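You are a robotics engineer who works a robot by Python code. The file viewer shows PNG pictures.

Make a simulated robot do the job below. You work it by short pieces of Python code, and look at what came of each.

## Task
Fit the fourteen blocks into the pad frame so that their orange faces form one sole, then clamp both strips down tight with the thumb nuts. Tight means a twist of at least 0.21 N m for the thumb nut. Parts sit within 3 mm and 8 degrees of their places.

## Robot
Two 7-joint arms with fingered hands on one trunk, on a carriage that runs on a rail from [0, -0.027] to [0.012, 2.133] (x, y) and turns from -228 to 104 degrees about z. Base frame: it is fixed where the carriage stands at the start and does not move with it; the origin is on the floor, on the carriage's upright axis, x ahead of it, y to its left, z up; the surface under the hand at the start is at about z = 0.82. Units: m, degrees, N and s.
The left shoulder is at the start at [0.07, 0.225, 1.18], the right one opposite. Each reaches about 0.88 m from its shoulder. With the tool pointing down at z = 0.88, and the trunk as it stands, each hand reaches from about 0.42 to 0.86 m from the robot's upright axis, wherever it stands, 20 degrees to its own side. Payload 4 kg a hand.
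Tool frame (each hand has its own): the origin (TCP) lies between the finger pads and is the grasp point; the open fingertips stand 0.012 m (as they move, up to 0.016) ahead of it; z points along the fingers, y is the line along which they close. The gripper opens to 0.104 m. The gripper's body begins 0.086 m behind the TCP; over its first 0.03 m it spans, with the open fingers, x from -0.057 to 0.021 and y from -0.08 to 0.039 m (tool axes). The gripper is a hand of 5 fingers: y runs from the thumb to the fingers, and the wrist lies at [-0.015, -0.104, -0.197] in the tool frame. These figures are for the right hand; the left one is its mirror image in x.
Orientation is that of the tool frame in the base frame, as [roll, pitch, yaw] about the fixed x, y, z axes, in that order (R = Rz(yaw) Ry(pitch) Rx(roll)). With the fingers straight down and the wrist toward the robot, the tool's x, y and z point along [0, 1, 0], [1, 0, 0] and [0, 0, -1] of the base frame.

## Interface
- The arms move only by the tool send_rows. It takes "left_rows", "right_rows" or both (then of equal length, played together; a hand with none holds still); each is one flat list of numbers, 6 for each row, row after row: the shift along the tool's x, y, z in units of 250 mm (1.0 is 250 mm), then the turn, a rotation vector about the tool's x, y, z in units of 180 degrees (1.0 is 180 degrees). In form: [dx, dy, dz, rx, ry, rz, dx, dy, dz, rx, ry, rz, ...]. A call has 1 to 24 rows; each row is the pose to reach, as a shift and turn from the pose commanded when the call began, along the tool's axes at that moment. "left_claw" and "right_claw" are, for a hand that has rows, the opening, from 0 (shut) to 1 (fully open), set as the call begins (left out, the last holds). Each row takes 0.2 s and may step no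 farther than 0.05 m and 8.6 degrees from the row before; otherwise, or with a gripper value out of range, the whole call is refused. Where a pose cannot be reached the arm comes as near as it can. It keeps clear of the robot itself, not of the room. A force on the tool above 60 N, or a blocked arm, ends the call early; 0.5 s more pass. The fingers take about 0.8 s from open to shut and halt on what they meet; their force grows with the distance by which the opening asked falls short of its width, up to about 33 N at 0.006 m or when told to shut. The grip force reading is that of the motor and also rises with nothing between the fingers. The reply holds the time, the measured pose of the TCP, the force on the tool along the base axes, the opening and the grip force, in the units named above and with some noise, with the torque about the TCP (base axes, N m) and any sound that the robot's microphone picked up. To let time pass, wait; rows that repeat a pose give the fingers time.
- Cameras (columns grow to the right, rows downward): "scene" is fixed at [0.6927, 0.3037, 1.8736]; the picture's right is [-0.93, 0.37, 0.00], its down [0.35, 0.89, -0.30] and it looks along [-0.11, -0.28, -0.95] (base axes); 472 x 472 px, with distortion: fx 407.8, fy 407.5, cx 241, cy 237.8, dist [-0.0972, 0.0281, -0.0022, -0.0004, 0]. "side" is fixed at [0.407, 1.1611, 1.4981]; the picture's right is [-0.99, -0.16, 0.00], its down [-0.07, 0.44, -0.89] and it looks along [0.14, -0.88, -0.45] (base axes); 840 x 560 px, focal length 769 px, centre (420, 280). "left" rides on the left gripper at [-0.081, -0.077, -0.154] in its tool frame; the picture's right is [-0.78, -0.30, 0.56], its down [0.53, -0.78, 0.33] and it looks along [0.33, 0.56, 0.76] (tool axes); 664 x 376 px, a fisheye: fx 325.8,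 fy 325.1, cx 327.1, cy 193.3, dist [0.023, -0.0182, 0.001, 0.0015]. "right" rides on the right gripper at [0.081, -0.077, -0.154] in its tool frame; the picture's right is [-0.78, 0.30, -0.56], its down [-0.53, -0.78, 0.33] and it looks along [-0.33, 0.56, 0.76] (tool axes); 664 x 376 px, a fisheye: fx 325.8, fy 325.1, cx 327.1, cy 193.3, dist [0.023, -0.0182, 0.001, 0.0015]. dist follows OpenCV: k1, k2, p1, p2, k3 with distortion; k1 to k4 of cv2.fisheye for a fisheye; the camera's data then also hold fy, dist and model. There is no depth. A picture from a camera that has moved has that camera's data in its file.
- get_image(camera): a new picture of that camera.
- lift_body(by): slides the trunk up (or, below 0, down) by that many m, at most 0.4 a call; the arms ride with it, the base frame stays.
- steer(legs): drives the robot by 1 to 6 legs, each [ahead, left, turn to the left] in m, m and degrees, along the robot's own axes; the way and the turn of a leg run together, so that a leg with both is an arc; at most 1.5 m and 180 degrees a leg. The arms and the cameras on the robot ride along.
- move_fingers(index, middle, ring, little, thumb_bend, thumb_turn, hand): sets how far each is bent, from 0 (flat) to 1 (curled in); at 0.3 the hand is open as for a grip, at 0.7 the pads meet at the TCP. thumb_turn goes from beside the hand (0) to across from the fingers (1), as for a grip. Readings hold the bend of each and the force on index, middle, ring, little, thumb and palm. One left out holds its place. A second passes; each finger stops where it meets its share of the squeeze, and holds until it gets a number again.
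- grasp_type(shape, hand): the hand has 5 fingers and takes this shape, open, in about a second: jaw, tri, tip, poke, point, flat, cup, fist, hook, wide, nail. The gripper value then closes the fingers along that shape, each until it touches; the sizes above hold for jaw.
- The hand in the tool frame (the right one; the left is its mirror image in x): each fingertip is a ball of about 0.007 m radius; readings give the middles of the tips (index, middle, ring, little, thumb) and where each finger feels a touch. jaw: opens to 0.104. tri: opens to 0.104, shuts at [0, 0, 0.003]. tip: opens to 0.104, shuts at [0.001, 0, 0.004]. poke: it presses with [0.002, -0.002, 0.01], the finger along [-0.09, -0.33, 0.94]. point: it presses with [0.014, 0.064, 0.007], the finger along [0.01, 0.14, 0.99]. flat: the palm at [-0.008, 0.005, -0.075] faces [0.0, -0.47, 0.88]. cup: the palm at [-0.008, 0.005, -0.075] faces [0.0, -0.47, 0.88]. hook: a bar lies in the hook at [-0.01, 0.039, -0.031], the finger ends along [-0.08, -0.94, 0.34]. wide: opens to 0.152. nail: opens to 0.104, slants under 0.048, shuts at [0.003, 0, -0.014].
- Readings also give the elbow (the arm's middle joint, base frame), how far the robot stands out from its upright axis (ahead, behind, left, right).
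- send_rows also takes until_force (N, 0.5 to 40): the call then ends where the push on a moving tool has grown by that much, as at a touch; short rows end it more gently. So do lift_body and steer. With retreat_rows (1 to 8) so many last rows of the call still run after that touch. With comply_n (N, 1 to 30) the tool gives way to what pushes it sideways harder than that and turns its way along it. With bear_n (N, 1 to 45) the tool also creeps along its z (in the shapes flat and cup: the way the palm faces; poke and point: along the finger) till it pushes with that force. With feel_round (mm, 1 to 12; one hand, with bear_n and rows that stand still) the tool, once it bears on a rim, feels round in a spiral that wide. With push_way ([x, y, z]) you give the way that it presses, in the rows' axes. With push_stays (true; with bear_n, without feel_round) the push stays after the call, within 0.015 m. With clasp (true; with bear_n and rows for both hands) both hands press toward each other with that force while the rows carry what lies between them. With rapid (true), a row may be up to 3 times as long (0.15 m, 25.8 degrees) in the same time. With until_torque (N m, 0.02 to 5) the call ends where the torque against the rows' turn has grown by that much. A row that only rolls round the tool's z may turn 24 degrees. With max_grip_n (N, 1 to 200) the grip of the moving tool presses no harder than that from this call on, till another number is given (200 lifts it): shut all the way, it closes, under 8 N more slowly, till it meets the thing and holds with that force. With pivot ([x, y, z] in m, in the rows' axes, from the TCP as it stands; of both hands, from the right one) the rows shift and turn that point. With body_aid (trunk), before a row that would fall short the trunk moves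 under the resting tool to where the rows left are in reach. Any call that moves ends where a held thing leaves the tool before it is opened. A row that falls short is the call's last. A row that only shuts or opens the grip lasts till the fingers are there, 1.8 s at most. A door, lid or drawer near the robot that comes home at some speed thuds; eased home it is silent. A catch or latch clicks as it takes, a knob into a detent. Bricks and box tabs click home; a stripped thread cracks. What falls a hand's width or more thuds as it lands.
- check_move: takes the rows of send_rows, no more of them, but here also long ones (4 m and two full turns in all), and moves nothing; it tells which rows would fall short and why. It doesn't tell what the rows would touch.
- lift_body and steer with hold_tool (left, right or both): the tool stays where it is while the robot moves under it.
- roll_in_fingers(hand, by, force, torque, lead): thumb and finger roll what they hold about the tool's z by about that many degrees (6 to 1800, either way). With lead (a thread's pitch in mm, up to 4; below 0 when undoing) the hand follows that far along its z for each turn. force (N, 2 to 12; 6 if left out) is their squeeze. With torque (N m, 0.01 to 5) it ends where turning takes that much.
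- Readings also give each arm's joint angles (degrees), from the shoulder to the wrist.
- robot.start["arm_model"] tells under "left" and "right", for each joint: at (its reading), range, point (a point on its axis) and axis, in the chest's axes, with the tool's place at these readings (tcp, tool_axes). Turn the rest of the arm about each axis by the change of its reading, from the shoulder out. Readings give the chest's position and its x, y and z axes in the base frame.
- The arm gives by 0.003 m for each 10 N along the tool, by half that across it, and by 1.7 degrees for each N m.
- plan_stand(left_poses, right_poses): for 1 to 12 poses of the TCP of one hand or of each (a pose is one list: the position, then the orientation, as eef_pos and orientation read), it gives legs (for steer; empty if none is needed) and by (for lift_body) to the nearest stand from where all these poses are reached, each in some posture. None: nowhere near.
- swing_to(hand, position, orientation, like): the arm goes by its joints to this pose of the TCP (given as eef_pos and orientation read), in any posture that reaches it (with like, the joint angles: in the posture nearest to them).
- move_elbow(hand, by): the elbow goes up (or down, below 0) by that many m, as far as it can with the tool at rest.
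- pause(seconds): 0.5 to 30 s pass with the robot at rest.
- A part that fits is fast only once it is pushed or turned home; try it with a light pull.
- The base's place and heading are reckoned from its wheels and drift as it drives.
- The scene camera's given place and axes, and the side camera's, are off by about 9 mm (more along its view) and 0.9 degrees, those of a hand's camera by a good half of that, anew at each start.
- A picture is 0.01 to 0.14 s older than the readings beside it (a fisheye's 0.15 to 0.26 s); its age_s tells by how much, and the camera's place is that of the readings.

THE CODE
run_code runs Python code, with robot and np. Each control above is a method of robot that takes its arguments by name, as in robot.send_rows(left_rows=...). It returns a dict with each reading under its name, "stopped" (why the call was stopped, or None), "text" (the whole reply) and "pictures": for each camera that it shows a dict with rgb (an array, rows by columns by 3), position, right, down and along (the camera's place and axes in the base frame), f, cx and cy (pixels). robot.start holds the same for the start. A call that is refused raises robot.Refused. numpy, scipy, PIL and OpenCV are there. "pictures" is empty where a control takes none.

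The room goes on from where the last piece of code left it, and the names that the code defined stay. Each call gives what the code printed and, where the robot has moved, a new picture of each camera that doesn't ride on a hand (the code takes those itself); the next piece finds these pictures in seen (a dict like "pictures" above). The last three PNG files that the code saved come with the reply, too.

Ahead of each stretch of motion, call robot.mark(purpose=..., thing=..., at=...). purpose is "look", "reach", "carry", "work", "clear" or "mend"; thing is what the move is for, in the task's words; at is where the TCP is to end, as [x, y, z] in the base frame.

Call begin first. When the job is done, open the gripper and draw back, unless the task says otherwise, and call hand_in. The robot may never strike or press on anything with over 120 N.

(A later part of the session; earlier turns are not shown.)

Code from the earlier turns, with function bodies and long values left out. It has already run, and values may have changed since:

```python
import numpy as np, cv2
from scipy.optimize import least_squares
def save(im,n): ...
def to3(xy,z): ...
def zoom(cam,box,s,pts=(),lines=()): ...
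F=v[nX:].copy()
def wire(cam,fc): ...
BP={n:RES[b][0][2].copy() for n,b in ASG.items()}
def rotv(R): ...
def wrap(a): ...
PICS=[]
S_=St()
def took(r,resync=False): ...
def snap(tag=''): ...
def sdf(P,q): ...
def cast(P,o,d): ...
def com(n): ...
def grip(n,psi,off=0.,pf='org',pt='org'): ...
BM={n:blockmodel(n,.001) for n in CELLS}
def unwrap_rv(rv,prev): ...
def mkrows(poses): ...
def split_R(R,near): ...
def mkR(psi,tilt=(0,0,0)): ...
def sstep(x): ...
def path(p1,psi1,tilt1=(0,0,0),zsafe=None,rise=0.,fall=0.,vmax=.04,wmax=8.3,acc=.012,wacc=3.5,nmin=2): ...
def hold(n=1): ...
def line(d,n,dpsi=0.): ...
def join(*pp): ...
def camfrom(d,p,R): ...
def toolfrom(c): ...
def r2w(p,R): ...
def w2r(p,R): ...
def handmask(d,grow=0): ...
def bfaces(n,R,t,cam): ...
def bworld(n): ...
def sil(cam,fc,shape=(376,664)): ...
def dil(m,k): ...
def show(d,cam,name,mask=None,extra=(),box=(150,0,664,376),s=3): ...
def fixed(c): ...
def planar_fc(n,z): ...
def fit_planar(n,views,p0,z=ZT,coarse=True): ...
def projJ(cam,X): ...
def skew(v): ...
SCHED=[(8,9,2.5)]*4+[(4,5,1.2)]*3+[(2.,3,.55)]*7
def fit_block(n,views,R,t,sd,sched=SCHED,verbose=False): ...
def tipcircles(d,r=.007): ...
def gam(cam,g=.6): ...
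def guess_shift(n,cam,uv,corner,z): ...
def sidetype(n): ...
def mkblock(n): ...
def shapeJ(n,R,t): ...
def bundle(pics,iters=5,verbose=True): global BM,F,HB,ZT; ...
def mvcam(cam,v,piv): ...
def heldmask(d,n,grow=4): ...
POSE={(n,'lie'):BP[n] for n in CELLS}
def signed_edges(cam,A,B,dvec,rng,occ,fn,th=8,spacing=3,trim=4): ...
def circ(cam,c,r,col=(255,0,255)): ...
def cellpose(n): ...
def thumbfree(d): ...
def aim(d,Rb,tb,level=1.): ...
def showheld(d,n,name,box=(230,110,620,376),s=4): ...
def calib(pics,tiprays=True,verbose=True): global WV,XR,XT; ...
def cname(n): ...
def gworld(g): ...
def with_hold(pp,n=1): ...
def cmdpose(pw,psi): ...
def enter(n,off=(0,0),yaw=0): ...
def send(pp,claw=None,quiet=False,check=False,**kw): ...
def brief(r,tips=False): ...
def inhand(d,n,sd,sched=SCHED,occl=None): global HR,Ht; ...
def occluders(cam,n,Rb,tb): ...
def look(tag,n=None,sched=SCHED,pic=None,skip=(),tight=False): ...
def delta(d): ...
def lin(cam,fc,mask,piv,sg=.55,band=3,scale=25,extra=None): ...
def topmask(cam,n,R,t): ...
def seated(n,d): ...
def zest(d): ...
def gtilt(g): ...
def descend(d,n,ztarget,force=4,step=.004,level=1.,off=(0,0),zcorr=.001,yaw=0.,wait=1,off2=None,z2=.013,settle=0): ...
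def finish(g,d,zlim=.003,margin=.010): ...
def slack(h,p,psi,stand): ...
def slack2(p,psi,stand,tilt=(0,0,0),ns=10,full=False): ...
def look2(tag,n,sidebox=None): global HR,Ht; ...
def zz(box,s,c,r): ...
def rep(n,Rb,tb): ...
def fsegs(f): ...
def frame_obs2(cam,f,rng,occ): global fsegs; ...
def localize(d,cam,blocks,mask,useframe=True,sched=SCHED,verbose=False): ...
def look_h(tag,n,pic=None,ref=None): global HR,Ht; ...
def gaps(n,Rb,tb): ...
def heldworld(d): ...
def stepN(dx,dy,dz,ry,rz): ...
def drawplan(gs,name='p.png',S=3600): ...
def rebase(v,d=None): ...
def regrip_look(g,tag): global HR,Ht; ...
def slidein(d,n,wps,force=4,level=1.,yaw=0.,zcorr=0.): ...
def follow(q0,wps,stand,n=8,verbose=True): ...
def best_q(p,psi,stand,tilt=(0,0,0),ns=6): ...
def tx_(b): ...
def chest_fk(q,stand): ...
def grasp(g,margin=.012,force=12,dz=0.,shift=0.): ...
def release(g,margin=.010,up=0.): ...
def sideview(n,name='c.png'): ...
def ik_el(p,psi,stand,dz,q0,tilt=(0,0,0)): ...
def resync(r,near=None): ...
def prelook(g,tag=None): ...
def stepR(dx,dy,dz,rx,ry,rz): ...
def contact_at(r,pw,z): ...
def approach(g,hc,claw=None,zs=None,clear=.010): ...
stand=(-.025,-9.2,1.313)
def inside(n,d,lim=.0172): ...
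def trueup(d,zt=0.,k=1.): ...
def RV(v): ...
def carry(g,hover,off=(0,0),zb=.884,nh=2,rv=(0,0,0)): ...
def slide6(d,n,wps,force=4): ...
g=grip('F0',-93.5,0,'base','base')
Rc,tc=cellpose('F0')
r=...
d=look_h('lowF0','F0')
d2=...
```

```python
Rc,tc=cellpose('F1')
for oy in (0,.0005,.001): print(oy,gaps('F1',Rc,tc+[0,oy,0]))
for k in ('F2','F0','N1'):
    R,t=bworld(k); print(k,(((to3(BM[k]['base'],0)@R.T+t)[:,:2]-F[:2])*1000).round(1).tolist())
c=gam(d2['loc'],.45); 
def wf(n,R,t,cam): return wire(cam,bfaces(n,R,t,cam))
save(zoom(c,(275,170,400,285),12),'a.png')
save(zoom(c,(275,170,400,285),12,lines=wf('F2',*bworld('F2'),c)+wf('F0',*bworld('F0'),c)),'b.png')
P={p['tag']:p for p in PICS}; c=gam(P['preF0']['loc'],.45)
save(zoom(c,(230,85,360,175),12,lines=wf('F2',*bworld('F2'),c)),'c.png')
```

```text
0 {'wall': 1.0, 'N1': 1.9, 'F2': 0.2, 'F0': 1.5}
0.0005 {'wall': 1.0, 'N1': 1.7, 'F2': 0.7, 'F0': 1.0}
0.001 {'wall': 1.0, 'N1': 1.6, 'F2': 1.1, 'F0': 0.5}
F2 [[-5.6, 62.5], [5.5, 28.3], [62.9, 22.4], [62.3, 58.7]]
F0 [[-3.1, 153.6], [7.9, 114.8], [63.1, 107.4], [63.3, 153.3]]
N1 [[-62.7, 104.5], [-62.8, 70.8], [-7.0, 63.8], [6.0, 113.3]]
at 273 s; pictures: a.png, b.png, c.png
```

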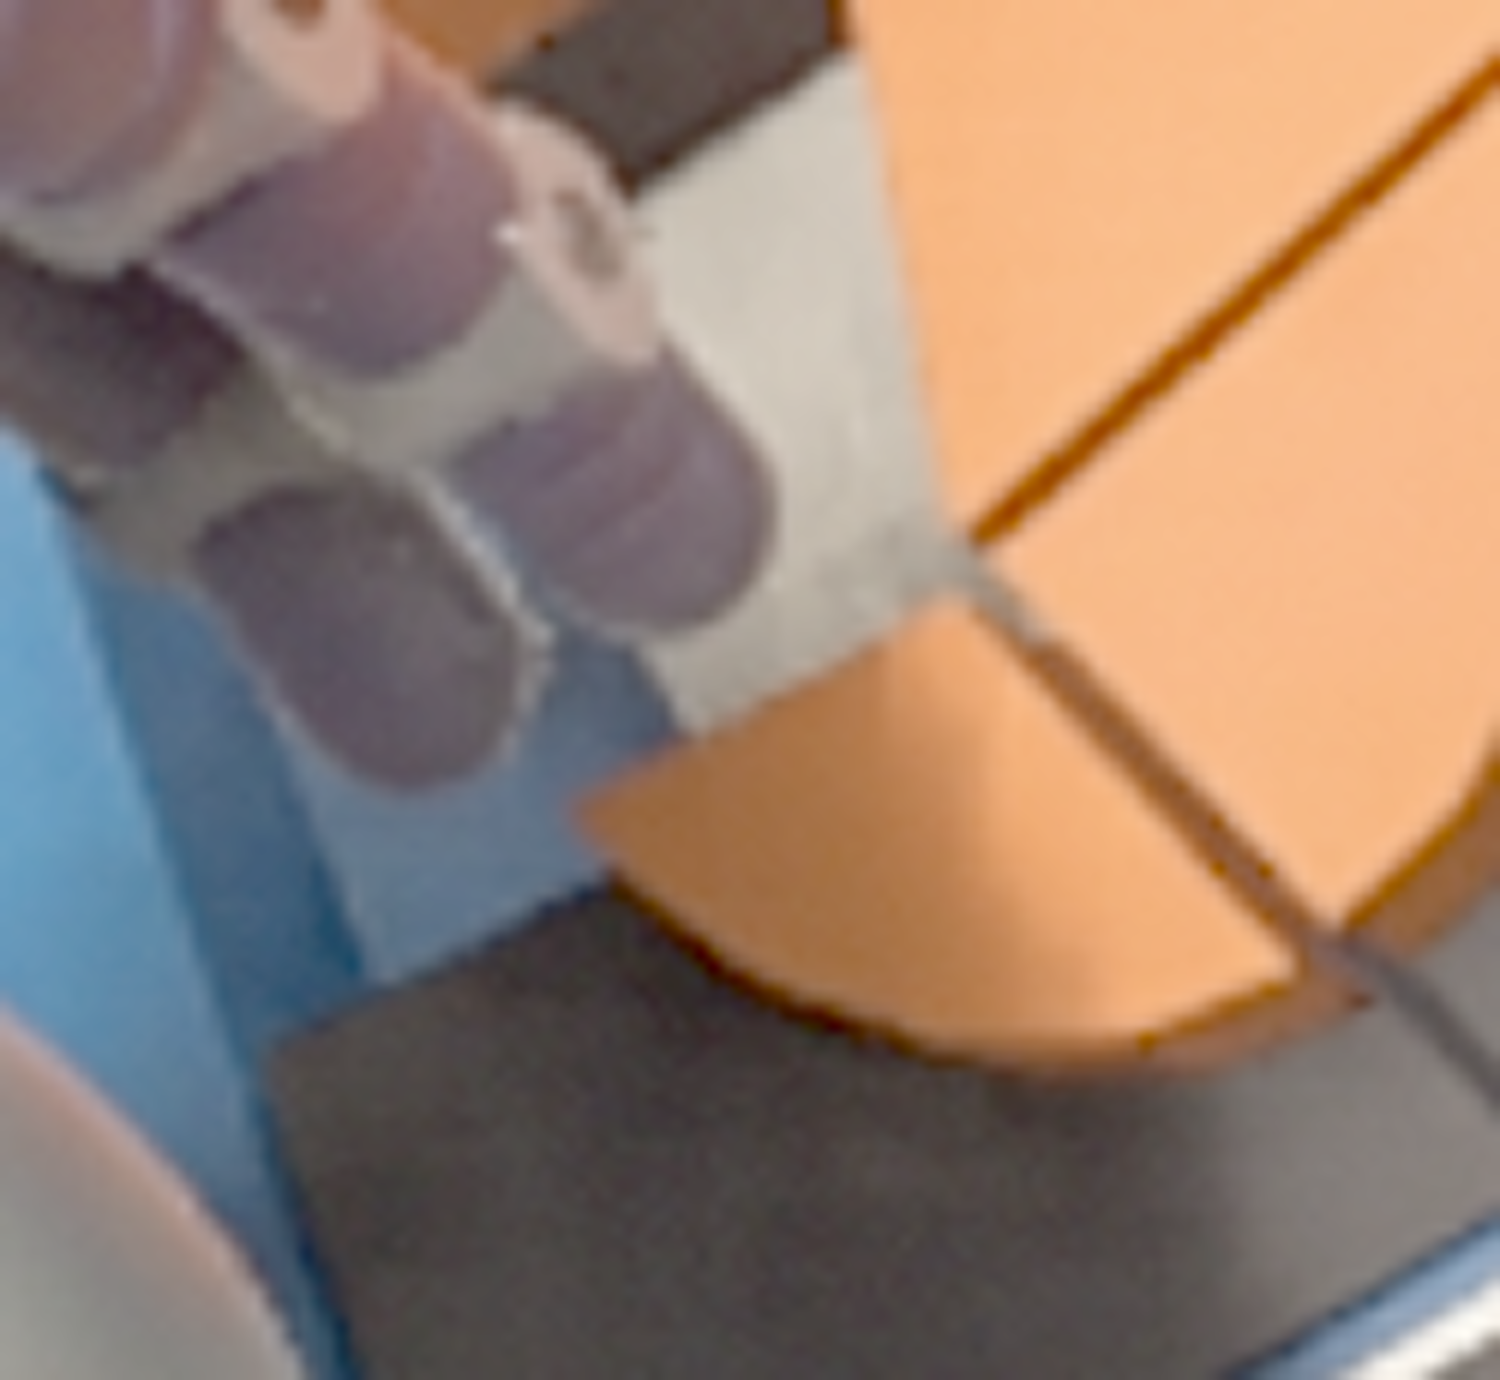

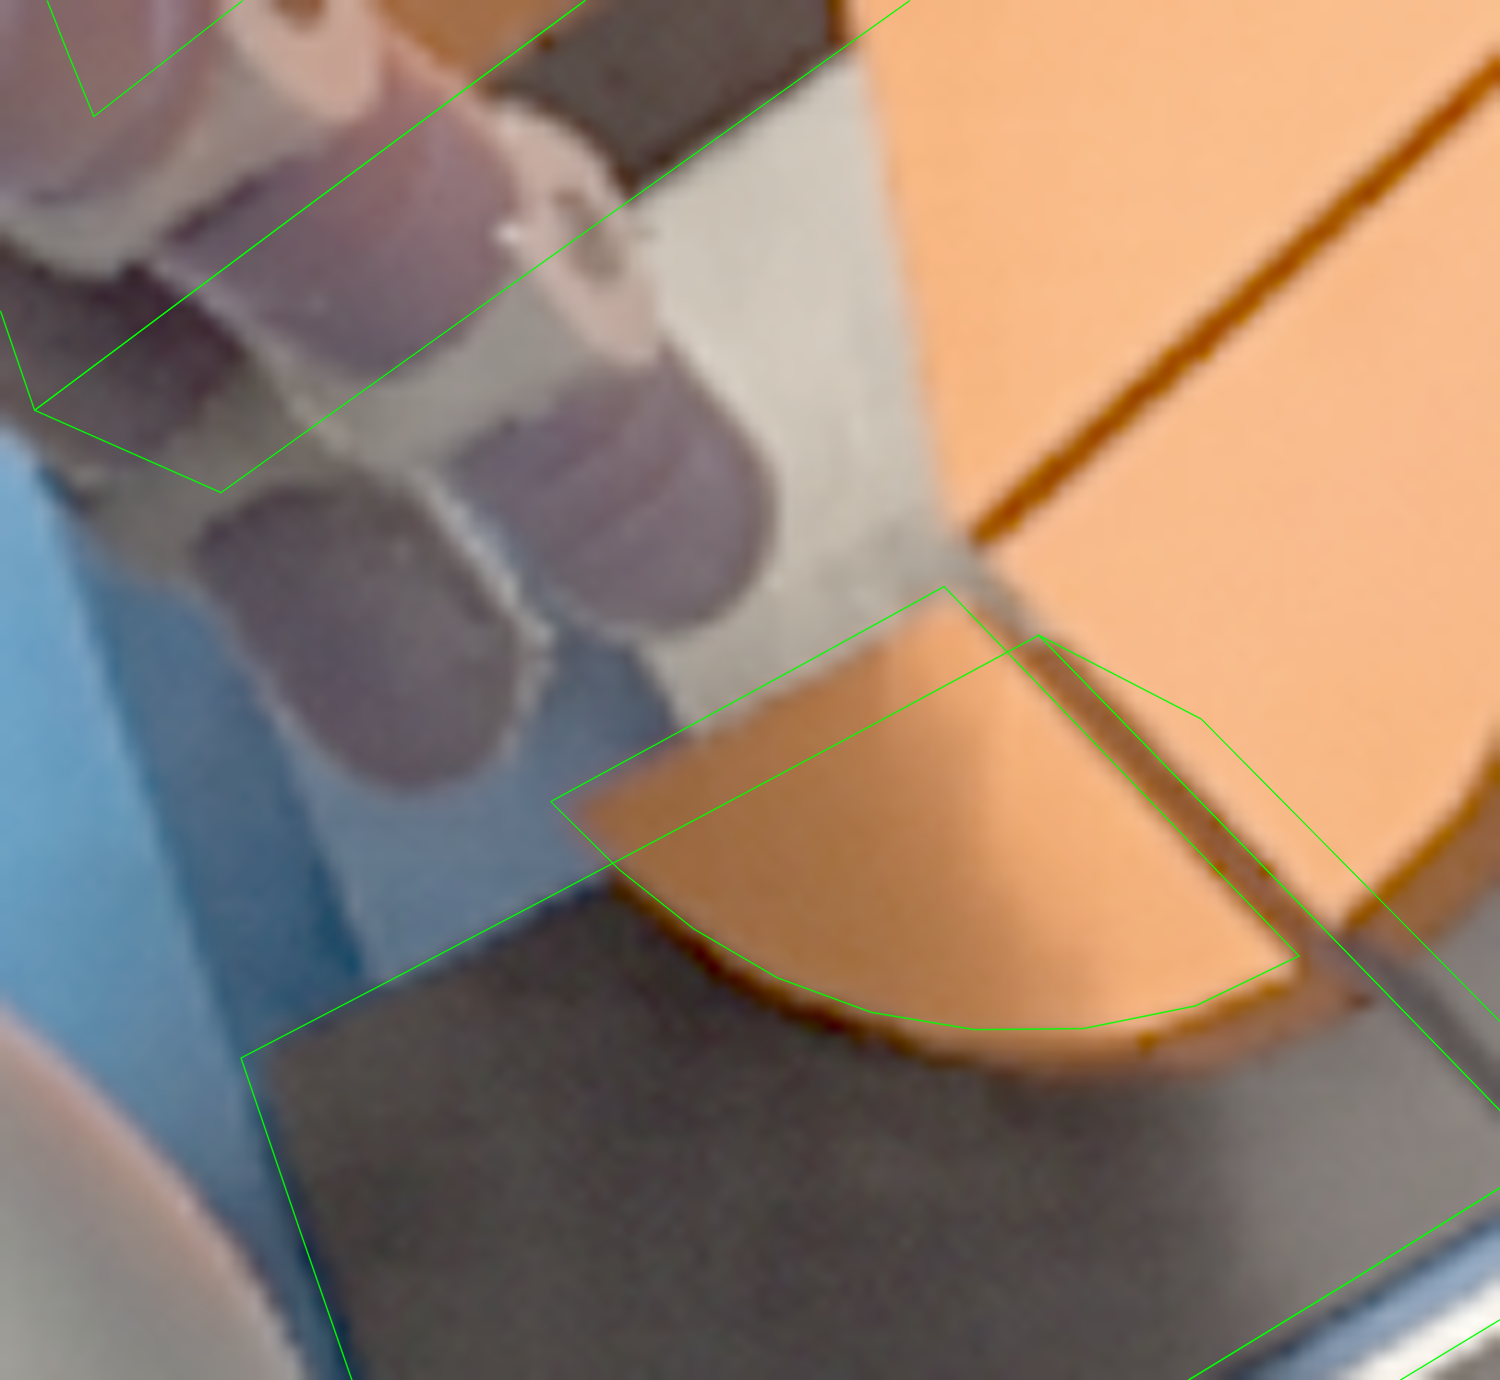

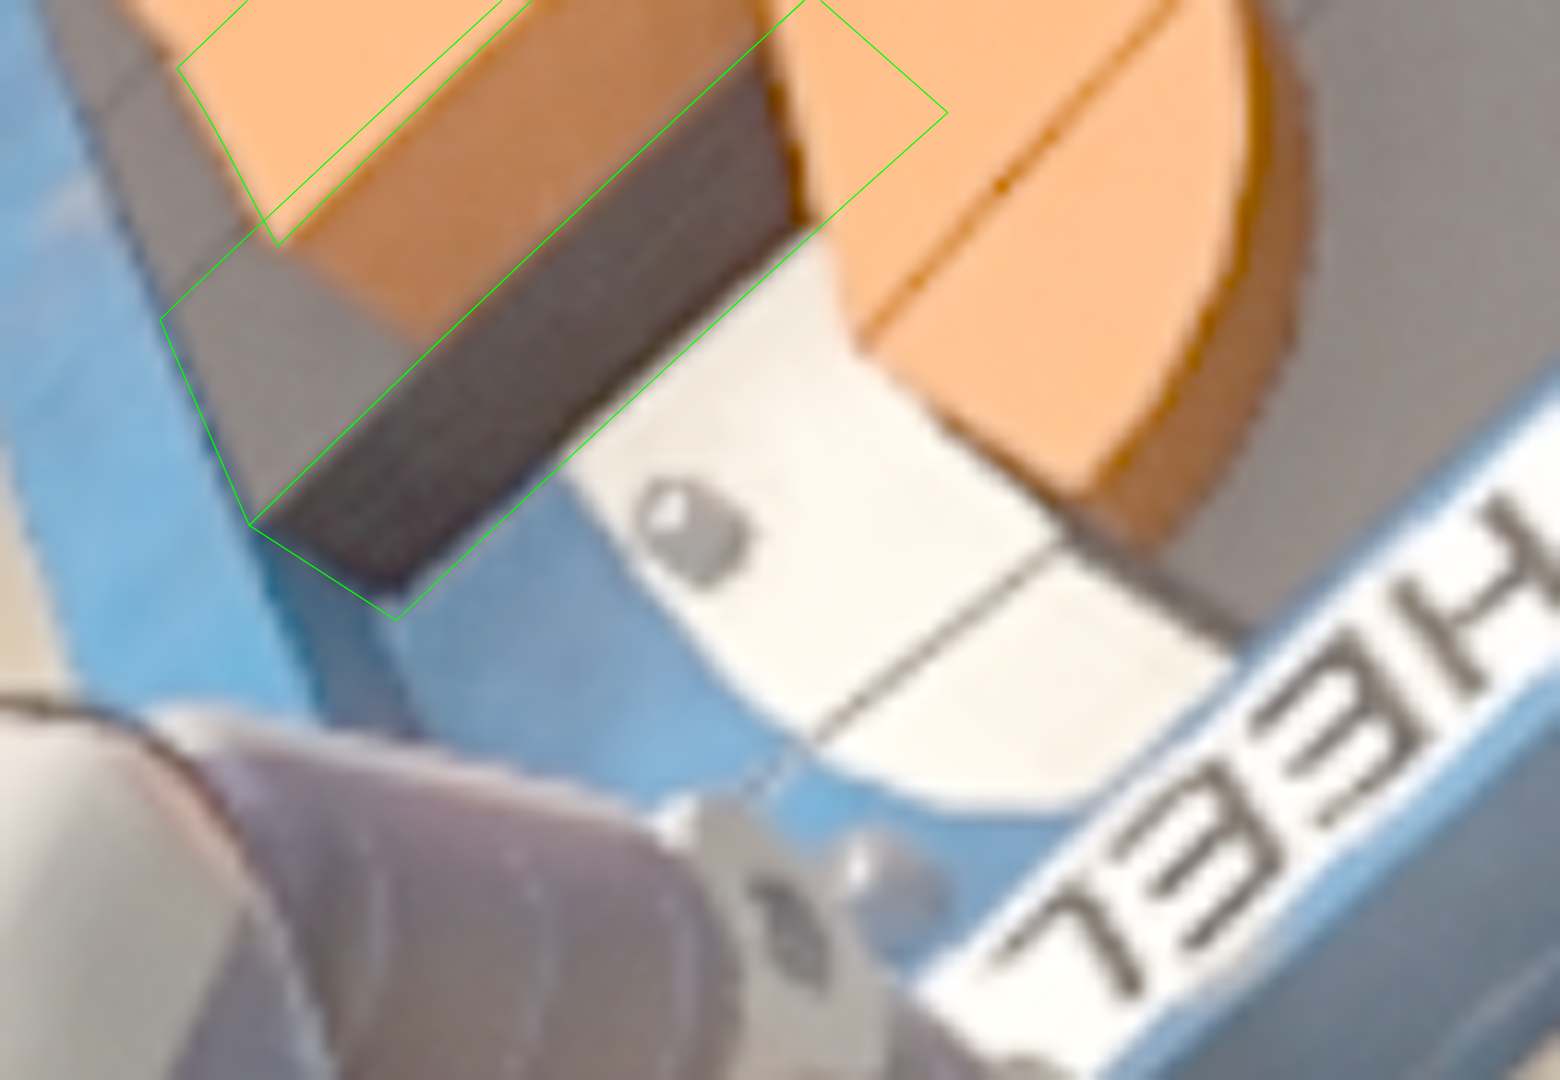

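```python
enter('F0',(-.0002,.0005),0); enter('F2',(-.0003,.0009),np.radians(.5))
print(S_.r['left_elbow'],S_.r['chest position'])
g=grip('F1',-4,-.001); g['tx']=-2.; g['near']=80; xy,a=gworld(g); print(xy,a,g['ang'])
for dz in (-.18,-.13,-.08,-.03):
    q=np.radians(S_.r['left_joint angles']); out=[]
    for t in np.linspace(0,1,21):
        q,e=ik_el(np.r_[S_.p[:2]+(xy-S_.p[:2])*t,.903],S_.psi+(a-S_.psi)*t,stand,dz,q); out.append(np.degrees(q))
    out=np.array(out); print(dz,'min|q6|',np.abs(out[:,5]).min().round(),'range',out.min(0).round(),out.max(0).round(),'end',out[-1].round(),e)
```

```text
[0.3447, 0.41, 1.2168] [-0.0003, -0.0254, 1.3111]
[0.5874 0.3216] 79.135996222041 [9, 14, -11]
-0.18 min|q6| 49.0 range [  14.   49.  -49.   88.   19. -103.  -65.] [ 37.  58. -32. 108.  92. -49. 115.] end [  37.   49.  -49.   89.   25. -103.  115.] 2.7086251334074163e-06
-0.13 min|q6| 40.0 range [ 29.  54. -71.  88.  24. -97. -67.] [ 51.  66. -53. 108. 103. -40. 124.] end [ 51.  54. -71.  89.  37. -97. 124.] 1.395161867034922e-06
-0.08 min|q6| 30.0 range [ 54.  55. -96.  88.  27. -90. -72.] [ 68.  69. -85. 108. 116. -30. 132.] end [ 68.  55. -96.  89.  48. -90. 132.] 2.5647674164108232e-06
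-0.03 min|q6| 19.0 range [  82.   52. -121.   88.   27.  -81.  -81.] [  85.   67. -119.  108.  134.  -19.  139.] end [  85.   52. -121.   89.   58.  -81.  139.] 3.0420857977494477e-06
at 273 s; pictures: none, as the robot has not moved
```

```python
ok=approach(g,.0256,claw=(g['wmax']+.02)/.104,zs=.903); print(ok)
d=PICS[-1]; show(d,d['loc'],'a.png',s=3)
```

```text
t 278.7  [0.5857, 0.3194, 0.8695] [178.3, -0.1, 169.2] F [0.7, 0.2, 0.1] gap 0.0588 grip 0.0 [0.1, 0.0, 0.0, 0.1, 0.0, 0.0] q [57, 52, -85, 85, 40, -92, 130]
preF1 seen-cmd [ 0.   0.  -0.5] [-0.3  0.2  0. ] meas-cmd [-1.2  1.7  0.6] sd 2.0 None {}
   block moved mm [-0.  -4.2] deg -0.4 [0.16]
False
at 279 s; pictures: scene, side, a.png
```

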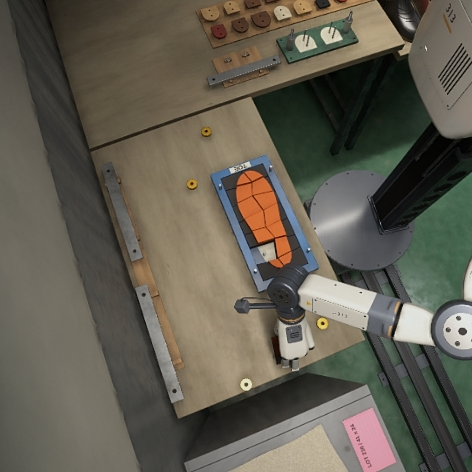

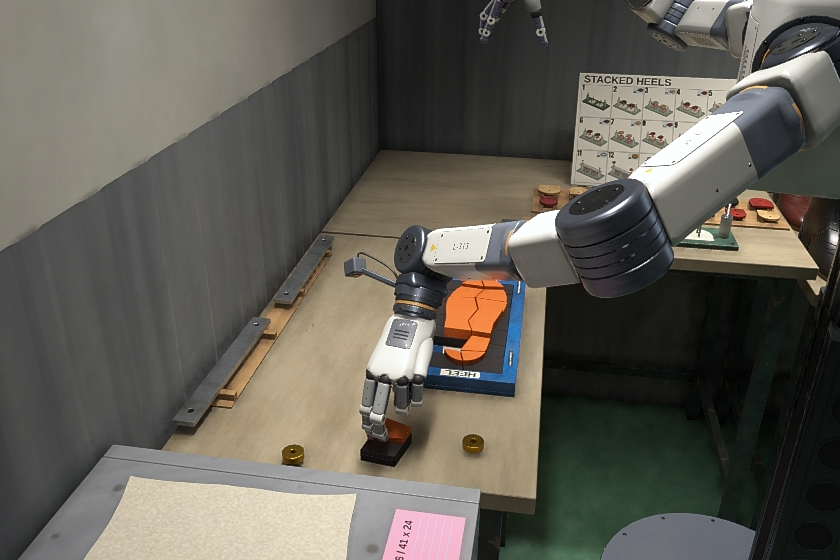

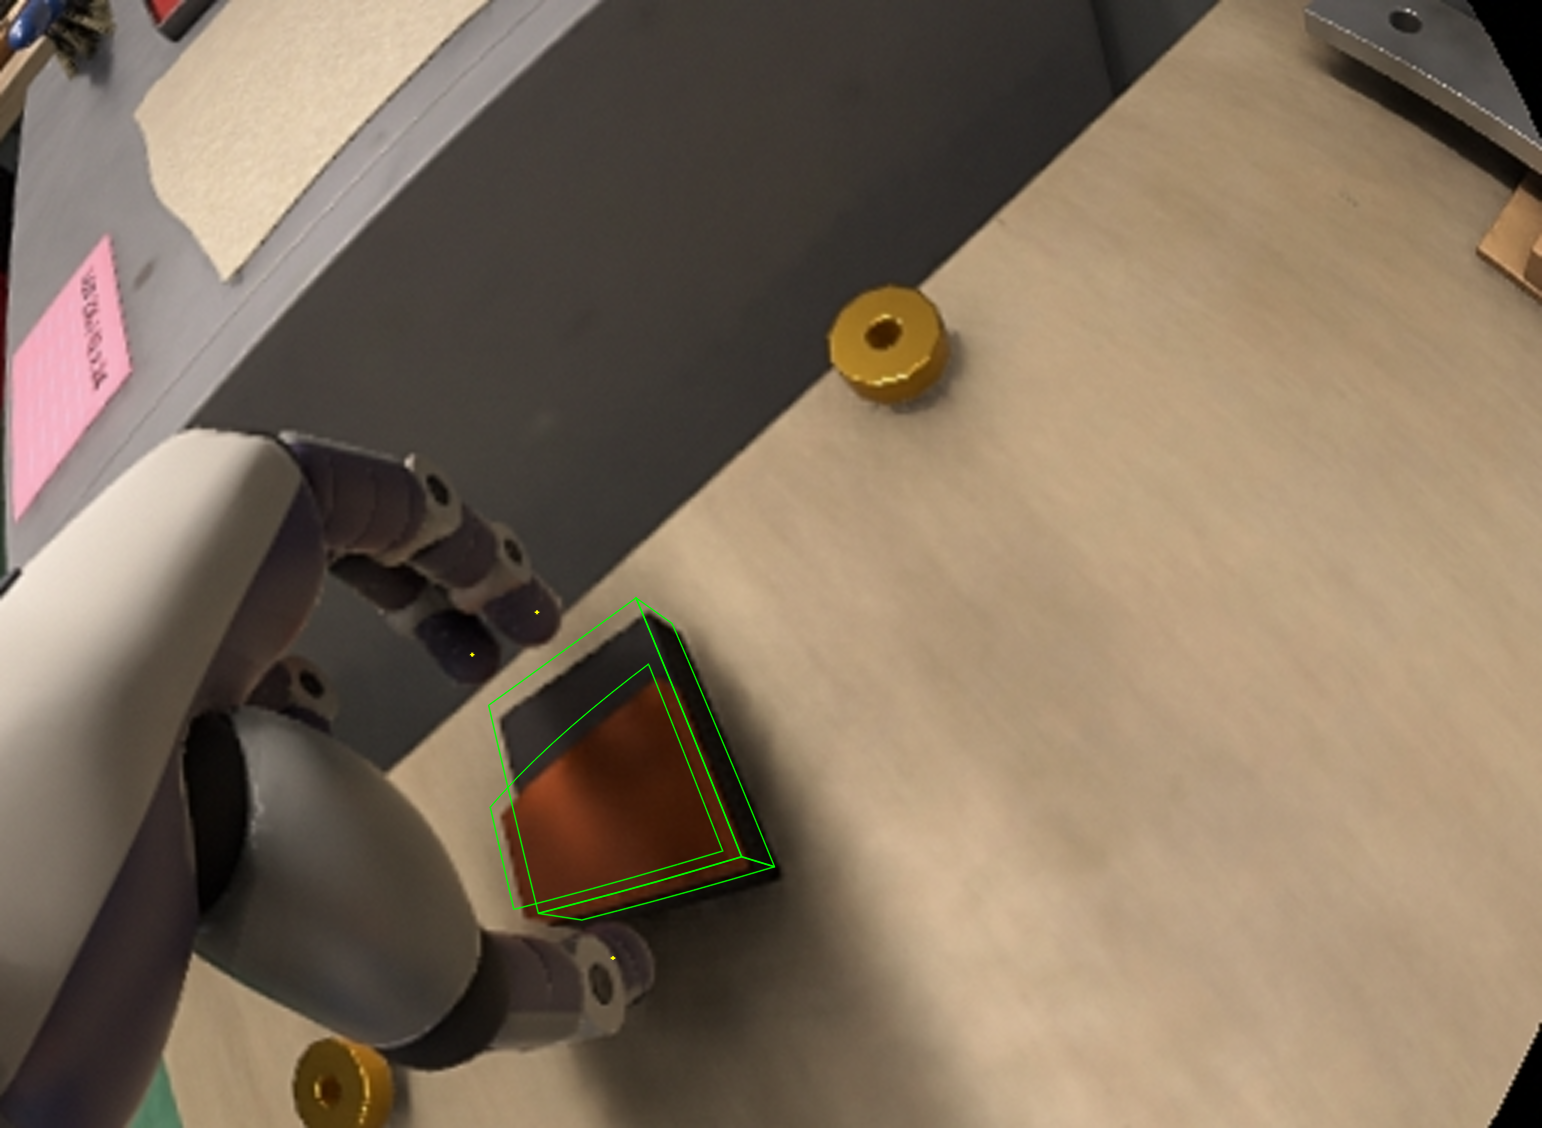

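```python
d=PICS[-1]; R,t,cost,sd=fit_block('F1',[(d['loc'],d['mask'])],*bworld('F1'),[.004,.004,.0002,.001,.001,.05]); print((t-bworld('F1')[1])*1000,cost)
R2_,t2,cost2,sd2=fit_block('F1',[(d['loc'],d['mask'])],R,t,[.004,.004,.004,.002,.002,.05],SCHED[4:]); print('free z',(t2-t)*1000,cost2,sd2[:3]*1000)
BP['F1'][:3]=[t[0],t[1],BP['F1'][2]+np.radians(wrap(np.degrees(np.arctan2(R[1,0],R[0,0])-BP['F1'][2])))]
for nm,X in (('nA',(0.706,0.3767,.831)),('nB',(0.4708,0.312,.831)),('hole',(0.8728,0.3263,.8405))): print(nm,(d['loc'].proj(np.array(X))-[150,0])*3)
```

```text
[-0.0096 -4.1668 -0.8976] [0.16]
free z [-0.6323  2.0348 -2.9378] [0.11] [0.0609 0.1183 0.1888]
nA [871.9608 319.2786]
nB [ 314.5066 1083.6447]
hole [1398.4433    2.4122]
at 279 s; pictures: none, as the robot has not moved
```

```python
LM=np.array([(0.706,0.3767,.831),(0.4708,0.312,.831),(0.8728,0.3263,.8405)]); UV=(np.array([(884,332),(330,1090),(1405,20)])+.5)/3-.5+[150,0]
c0=d['loc']; piv=toolfrom(c0)[0]
s=least_squares(lambda v:(mvcam(c0,np.r_[v,0,0,0],piv).proj(LM)-UV).ravel(),np.zeros(3)); print(s.x*1000,s.fun.round(1))
cs=fixed('side'); Rb,tb=bworld('F1'); uv=cs.proj(tb); T=r2w(d['pm'],d['Rm']); tips=d['tips'][[0,1]]@T[1].T+T[0]
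save(zoom(cs,(uv[0]-50,uv[1]-70,uv[0]+50,uv[1]+25),10,pts=[(cs.proj(tips),(255,255,0))],lines=wire(cs,bfaces('F1',Rb,tb,cs))),'c.png')
print(POSE.get(('F1','lie')),BP['F1'])
```

```text
[-0.3153  1.7285  4.5046] [-0.1  0.4  0.1 -0.1  0.1 -0.4]
[0.5878 0.3301 1.4435 0.0275] [0.5878 0.3301 1.4435 0.0275]
at 279 s; pictures: c.png
```

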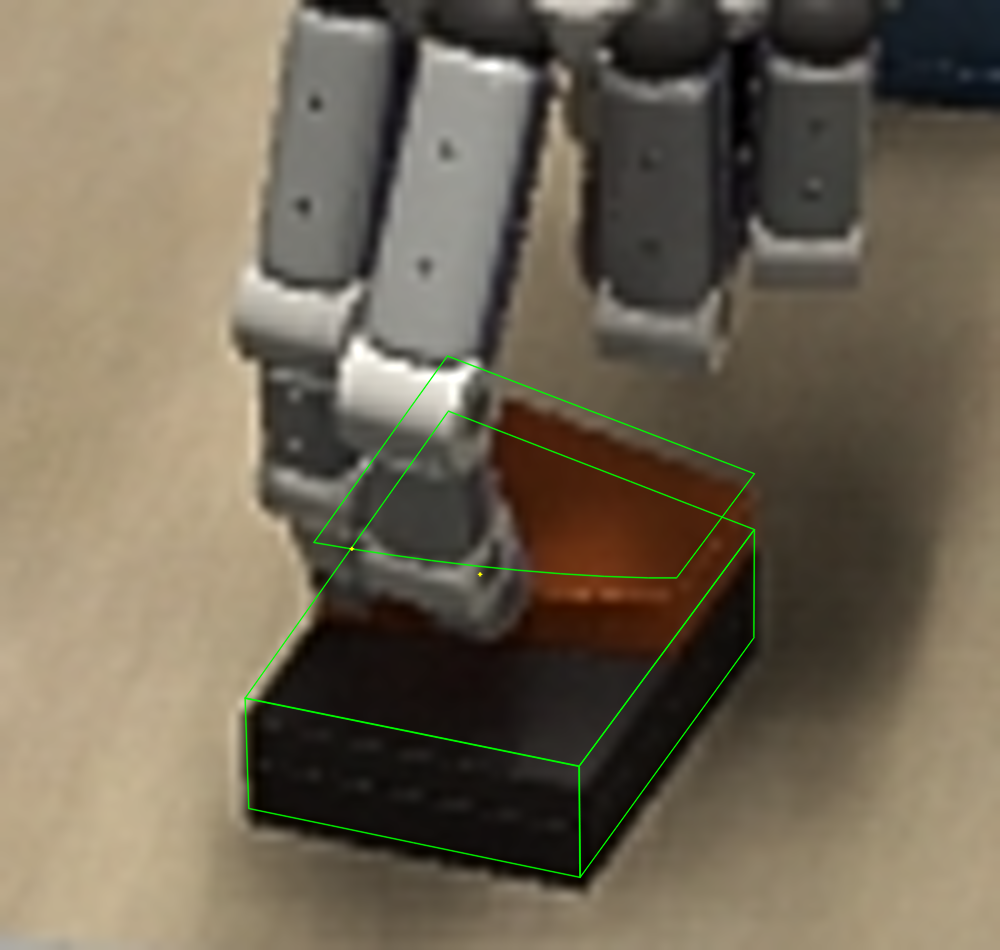

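```python
BP['F1'][:3]=[0.5873,0.3340,1.4470]
d['loc']=mvcam(c0,np.r_[-.0004,.0017,0,0,0,0],piv); trueup(d,k=.8)
ok=grasp(g,margin=.011,dz=-.0002); print(ok); showheld(PICS[-1],'F1','b.png')
```

```text
t 280.3  [0.5886, 0.3163, 0.8497] [177.9, -0.1, 168.8] F [0.6, -0.2, 0.0] gap 0.0519 grip 0.1 [0.0, 0.1, 0.0, 0.0, 0.0, 0.0] q [55, 50, -85, 82, 38, -90, 131]
t 282.3  [0.5871, 0.3165, 0.8482] [178.1, 0.0, 168.9] F [-0.3, -0.3, -0.6] gap 0.0343 grip 12.0 [4.8, 5.3, 0.0, 0.0, 9.4, 0.0] q [55, 50, -85, 82, 38, -90, 131]
gripF1 seen-cmd [ 0.   0.  -1.1] [-0.1  0.  -0. ] meas-cmd [ 0.7 -0.5 -0. ] sd 2.0 None {}
   gripped: shift [-1.3  0.4 -0.1] [1.1 5.3 0.6] [0.12] in hand [ 3.5 12.1 28.4]
   balls [[12.7, -11.4, 25.8], [10.8, 6.2, 24.7], [-35.8, 1.4, 25.6]] touch [[6.4, -11.6, 25.3], [7.6, 6.6, 24.7], None, None, [-31.4, 0.6, 24.5]]
   w 0.0378 ball-touch z [0.4, -0.1, 1.3]
True
at 282 s; pictures: scene, side, b.png
```

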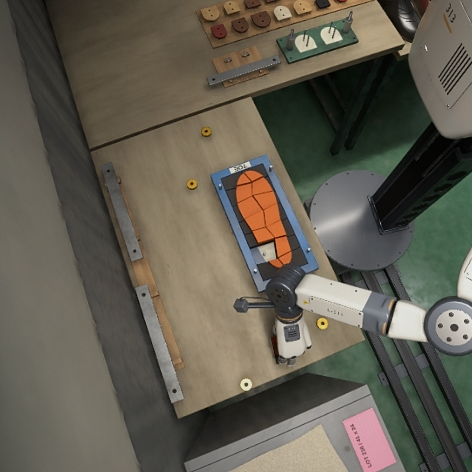

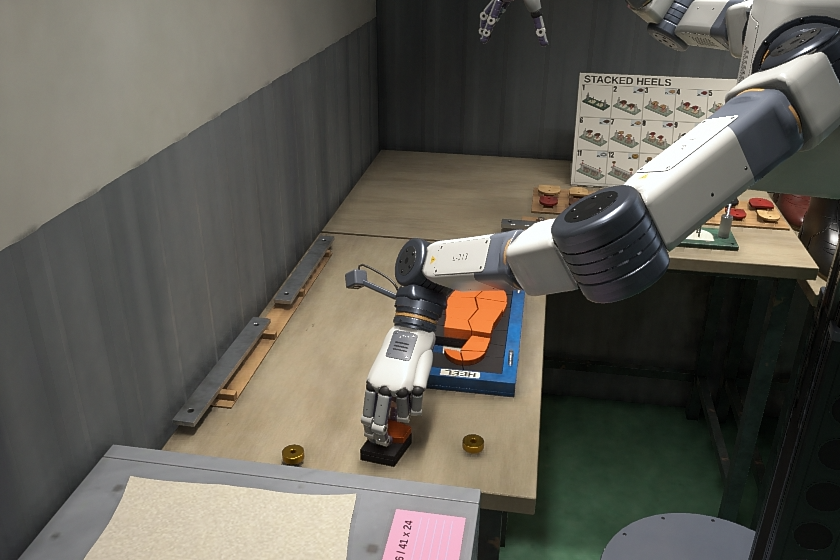

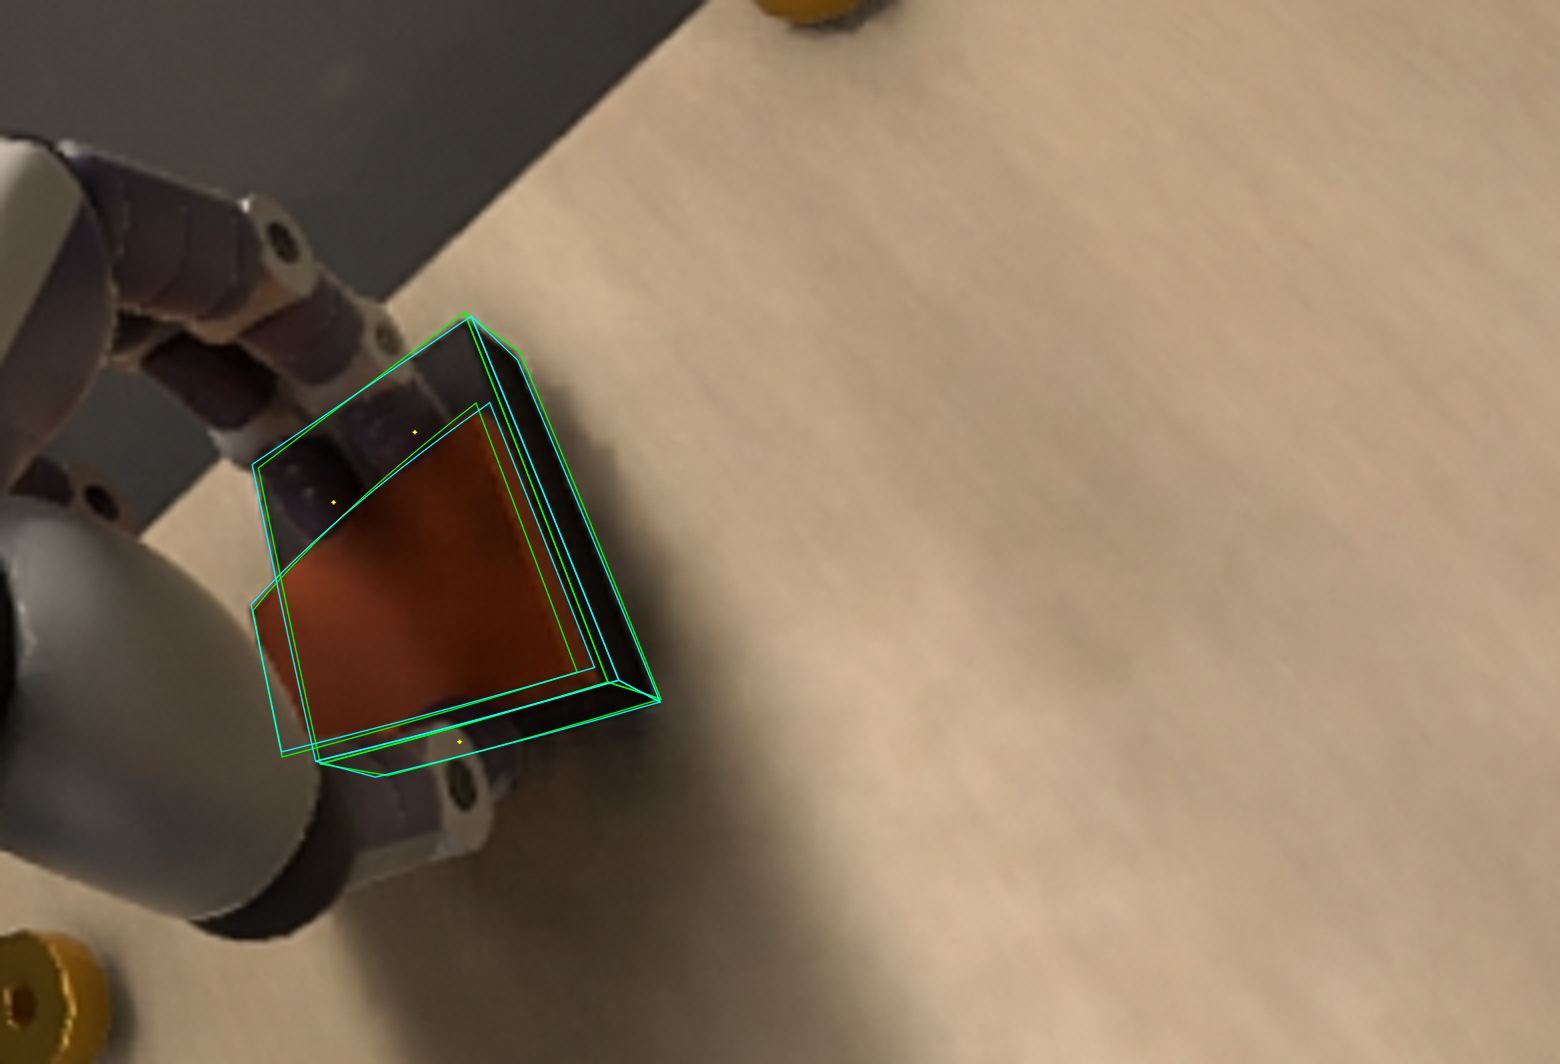

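```python
d=PICS[-1]; pw,Rw=toolfrom(d['loc'])
R,t,cost,sd=fit_block('F1',[(d['loc'],d['mask'])],*bworld('F1'),[.002,.002,.0002,.0008,.0008,.04],SCHED[4:])
HR,Ht=Rw.T@R,Rw.T@(t-pw); r=S_.r
print(((t-bworld('F1')[1])*1000).round(1),np.degrees(rotv(R@bworld('F1')[0].T)).round(1),cost,'in hand',(Ht*1000).round(1),[(HR.T@(np.array(r['left_fingertips'][k])-Ht)*1000).round(1).tolist() for k in (0,1,4)])
if cost[0]<.25 and abs(np.degrees(rotv(R@bworld('F1')[0].T))[:2]).max()<2:
    d=carry(g,.046,off=(.001,.0015),rv=(2.5,2.5,0)); showheld(d,'F1','a.png')
    Rc,tc=cellpose('F1')
    for oy in (0,.0005,.001): print(oy,gaps('F1',Rc,tc+[0,oy,0]))
```

```text
[-0.9  0.1 -0.1] [-0.  -0.  -0.2] [0.09] in hand [ 3.1 11.9 28.4] [[12.9, -13.3, 24.7], [10.8, 4.4, 25.2], [-35.7, -1.1, 25.3]]
t 286.1  [0.5285, 0.0796, 0.9015] [-179.3, -2.3, 86.0] F [0.9, -0.3, -0.5] gap 0.0344 grip 12.0 [4.8, 4.8, 0.0, 0.0, 9.5, 0.0] q [63, 48, -97, 113, 24, -70, 87]
hovF1 seen-cmd [ 2.4 -3.6 -0.8] [-0.2 -0.1 -0.1] meas-cmd [ 0.7 -2.2 -0.4] sd 0.47 (161, 0.04) {}
   block-cell mm [ 2.86 -2.23 44.94] deg [2.21 3.25 0.38] in hand [ 3.  11.4 28.7] turned [ 0.8 -0.2 -0.5] cost [0.17, 0.17]
{'wall': -2.0, 'N1': 5.1, 'F2': -1.1, 'F0': 4.0}
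0 {'wall': 1.0, 'N1': 1.9, 'F2': 0.7, 'F0': 2.3}
0.0005 {'wall': 1.0, 'N1': 1.7, 'F2': 1.2, 'F0': 1.9}
0.001 {'wall': 1.0, 'N1': 1.6, 'F2': 1.7, 'F0': 1.4}
at 286 s; pictures: scene, side, a.png
```

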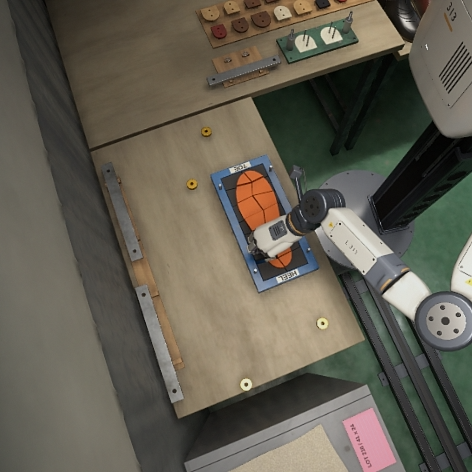

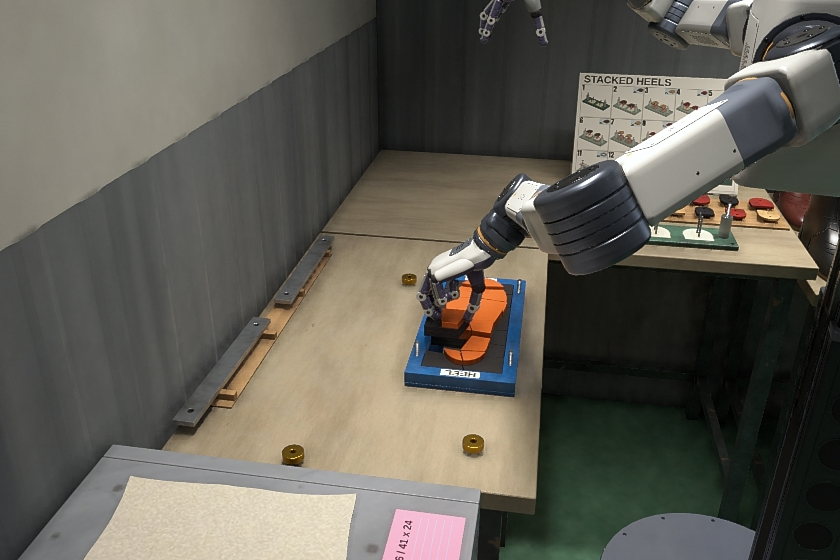

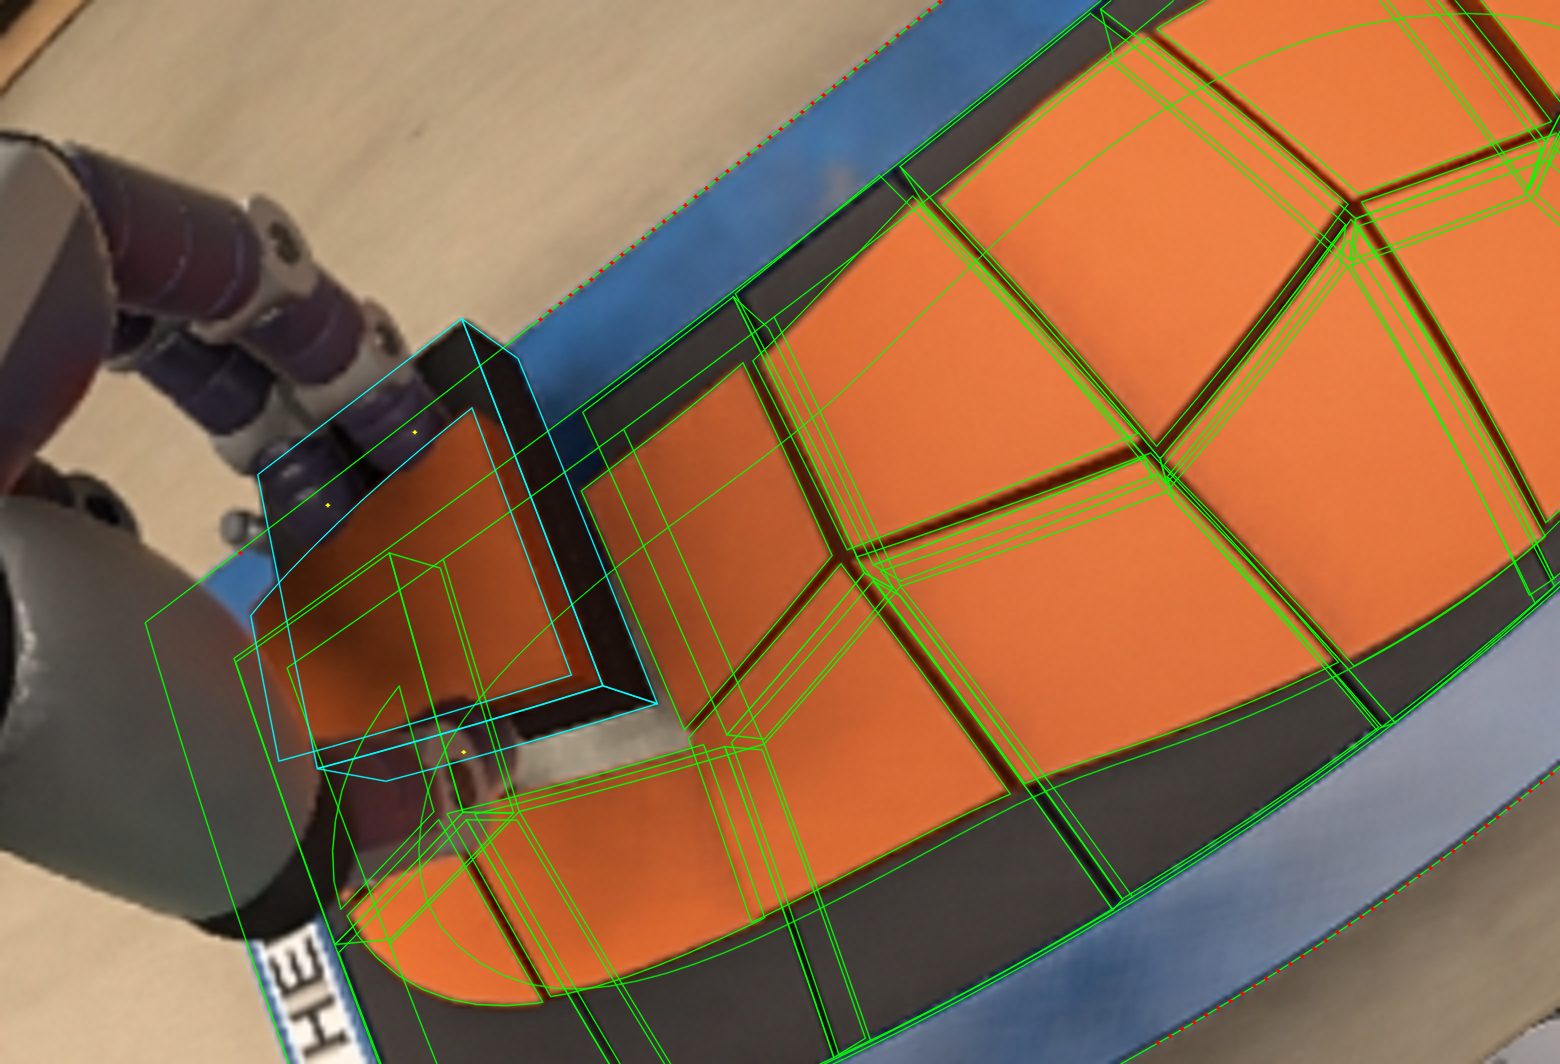

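```python
r=slide6(d,'F1',[(2.2,-.3,44,2.4,3,0),(1.9,.7,42,2.5,3,0),(1.8,.8,39,2.5,3,0),(1.7,.6,35.5,2.5,3,0),(1.6,.4,33,2.5,3,0),(1.6,.4,33,2.5,3,0)]); print(r['left_moment'])
d=look_h('midF1','F1'); print(gaps('F1',*heldworld(d))); rep('F1',*heldworld(d)); showheld(d,'F1','a.png'); sideview('F2')
```

```text
t 287.4  [0.5265, 0.0833, 0.8907] [-179.4, -2.7, 85.7] F [-0.7, 0.2, -1.5] gap 0.0344 grip 11.8 [4.8, 4.9, 0.0, 0.1, 9.5, 0.0] q [62, 48, -98, 112, 22, -69, 87]
[0.0, 0.02, 0.01]
midF1 seen-cmd [ 2.1 -2.4  1.2] [-0.   0.  -0.1] meas-cmd [ 0.1 -1.1  0.8] sd 0.48 (164, 0.04) {}
   block-cell mm [ 1.41  1.86 34.76] deg [ 2.84  3.15 -0.12] in hand [ 3.2 11.5 28.9] turned [0.1 0.2 0.1] cost [0.14, 0.14]
{'wall': -0.5, 'N1': 2.8, 'F2': 2.6, 'F0': 0.3}
[ 1.4  1.9 34.8] [ 2.8  3.1 -0.1] foot [[9.4, 114.9, 37.5], [-3.6, 65.7, 35.7], [64.2, 60.6, 31.8], [64.4, 107.8, 34.1]] top [[10.4, 114.0, 56.1], [-2.6, 64.7, 54.4], [65.2, 59.7, 50.4], [65.4, 106.8, 52.7]]
at 287 s; pictures: scene, side, a.png, c.png
```

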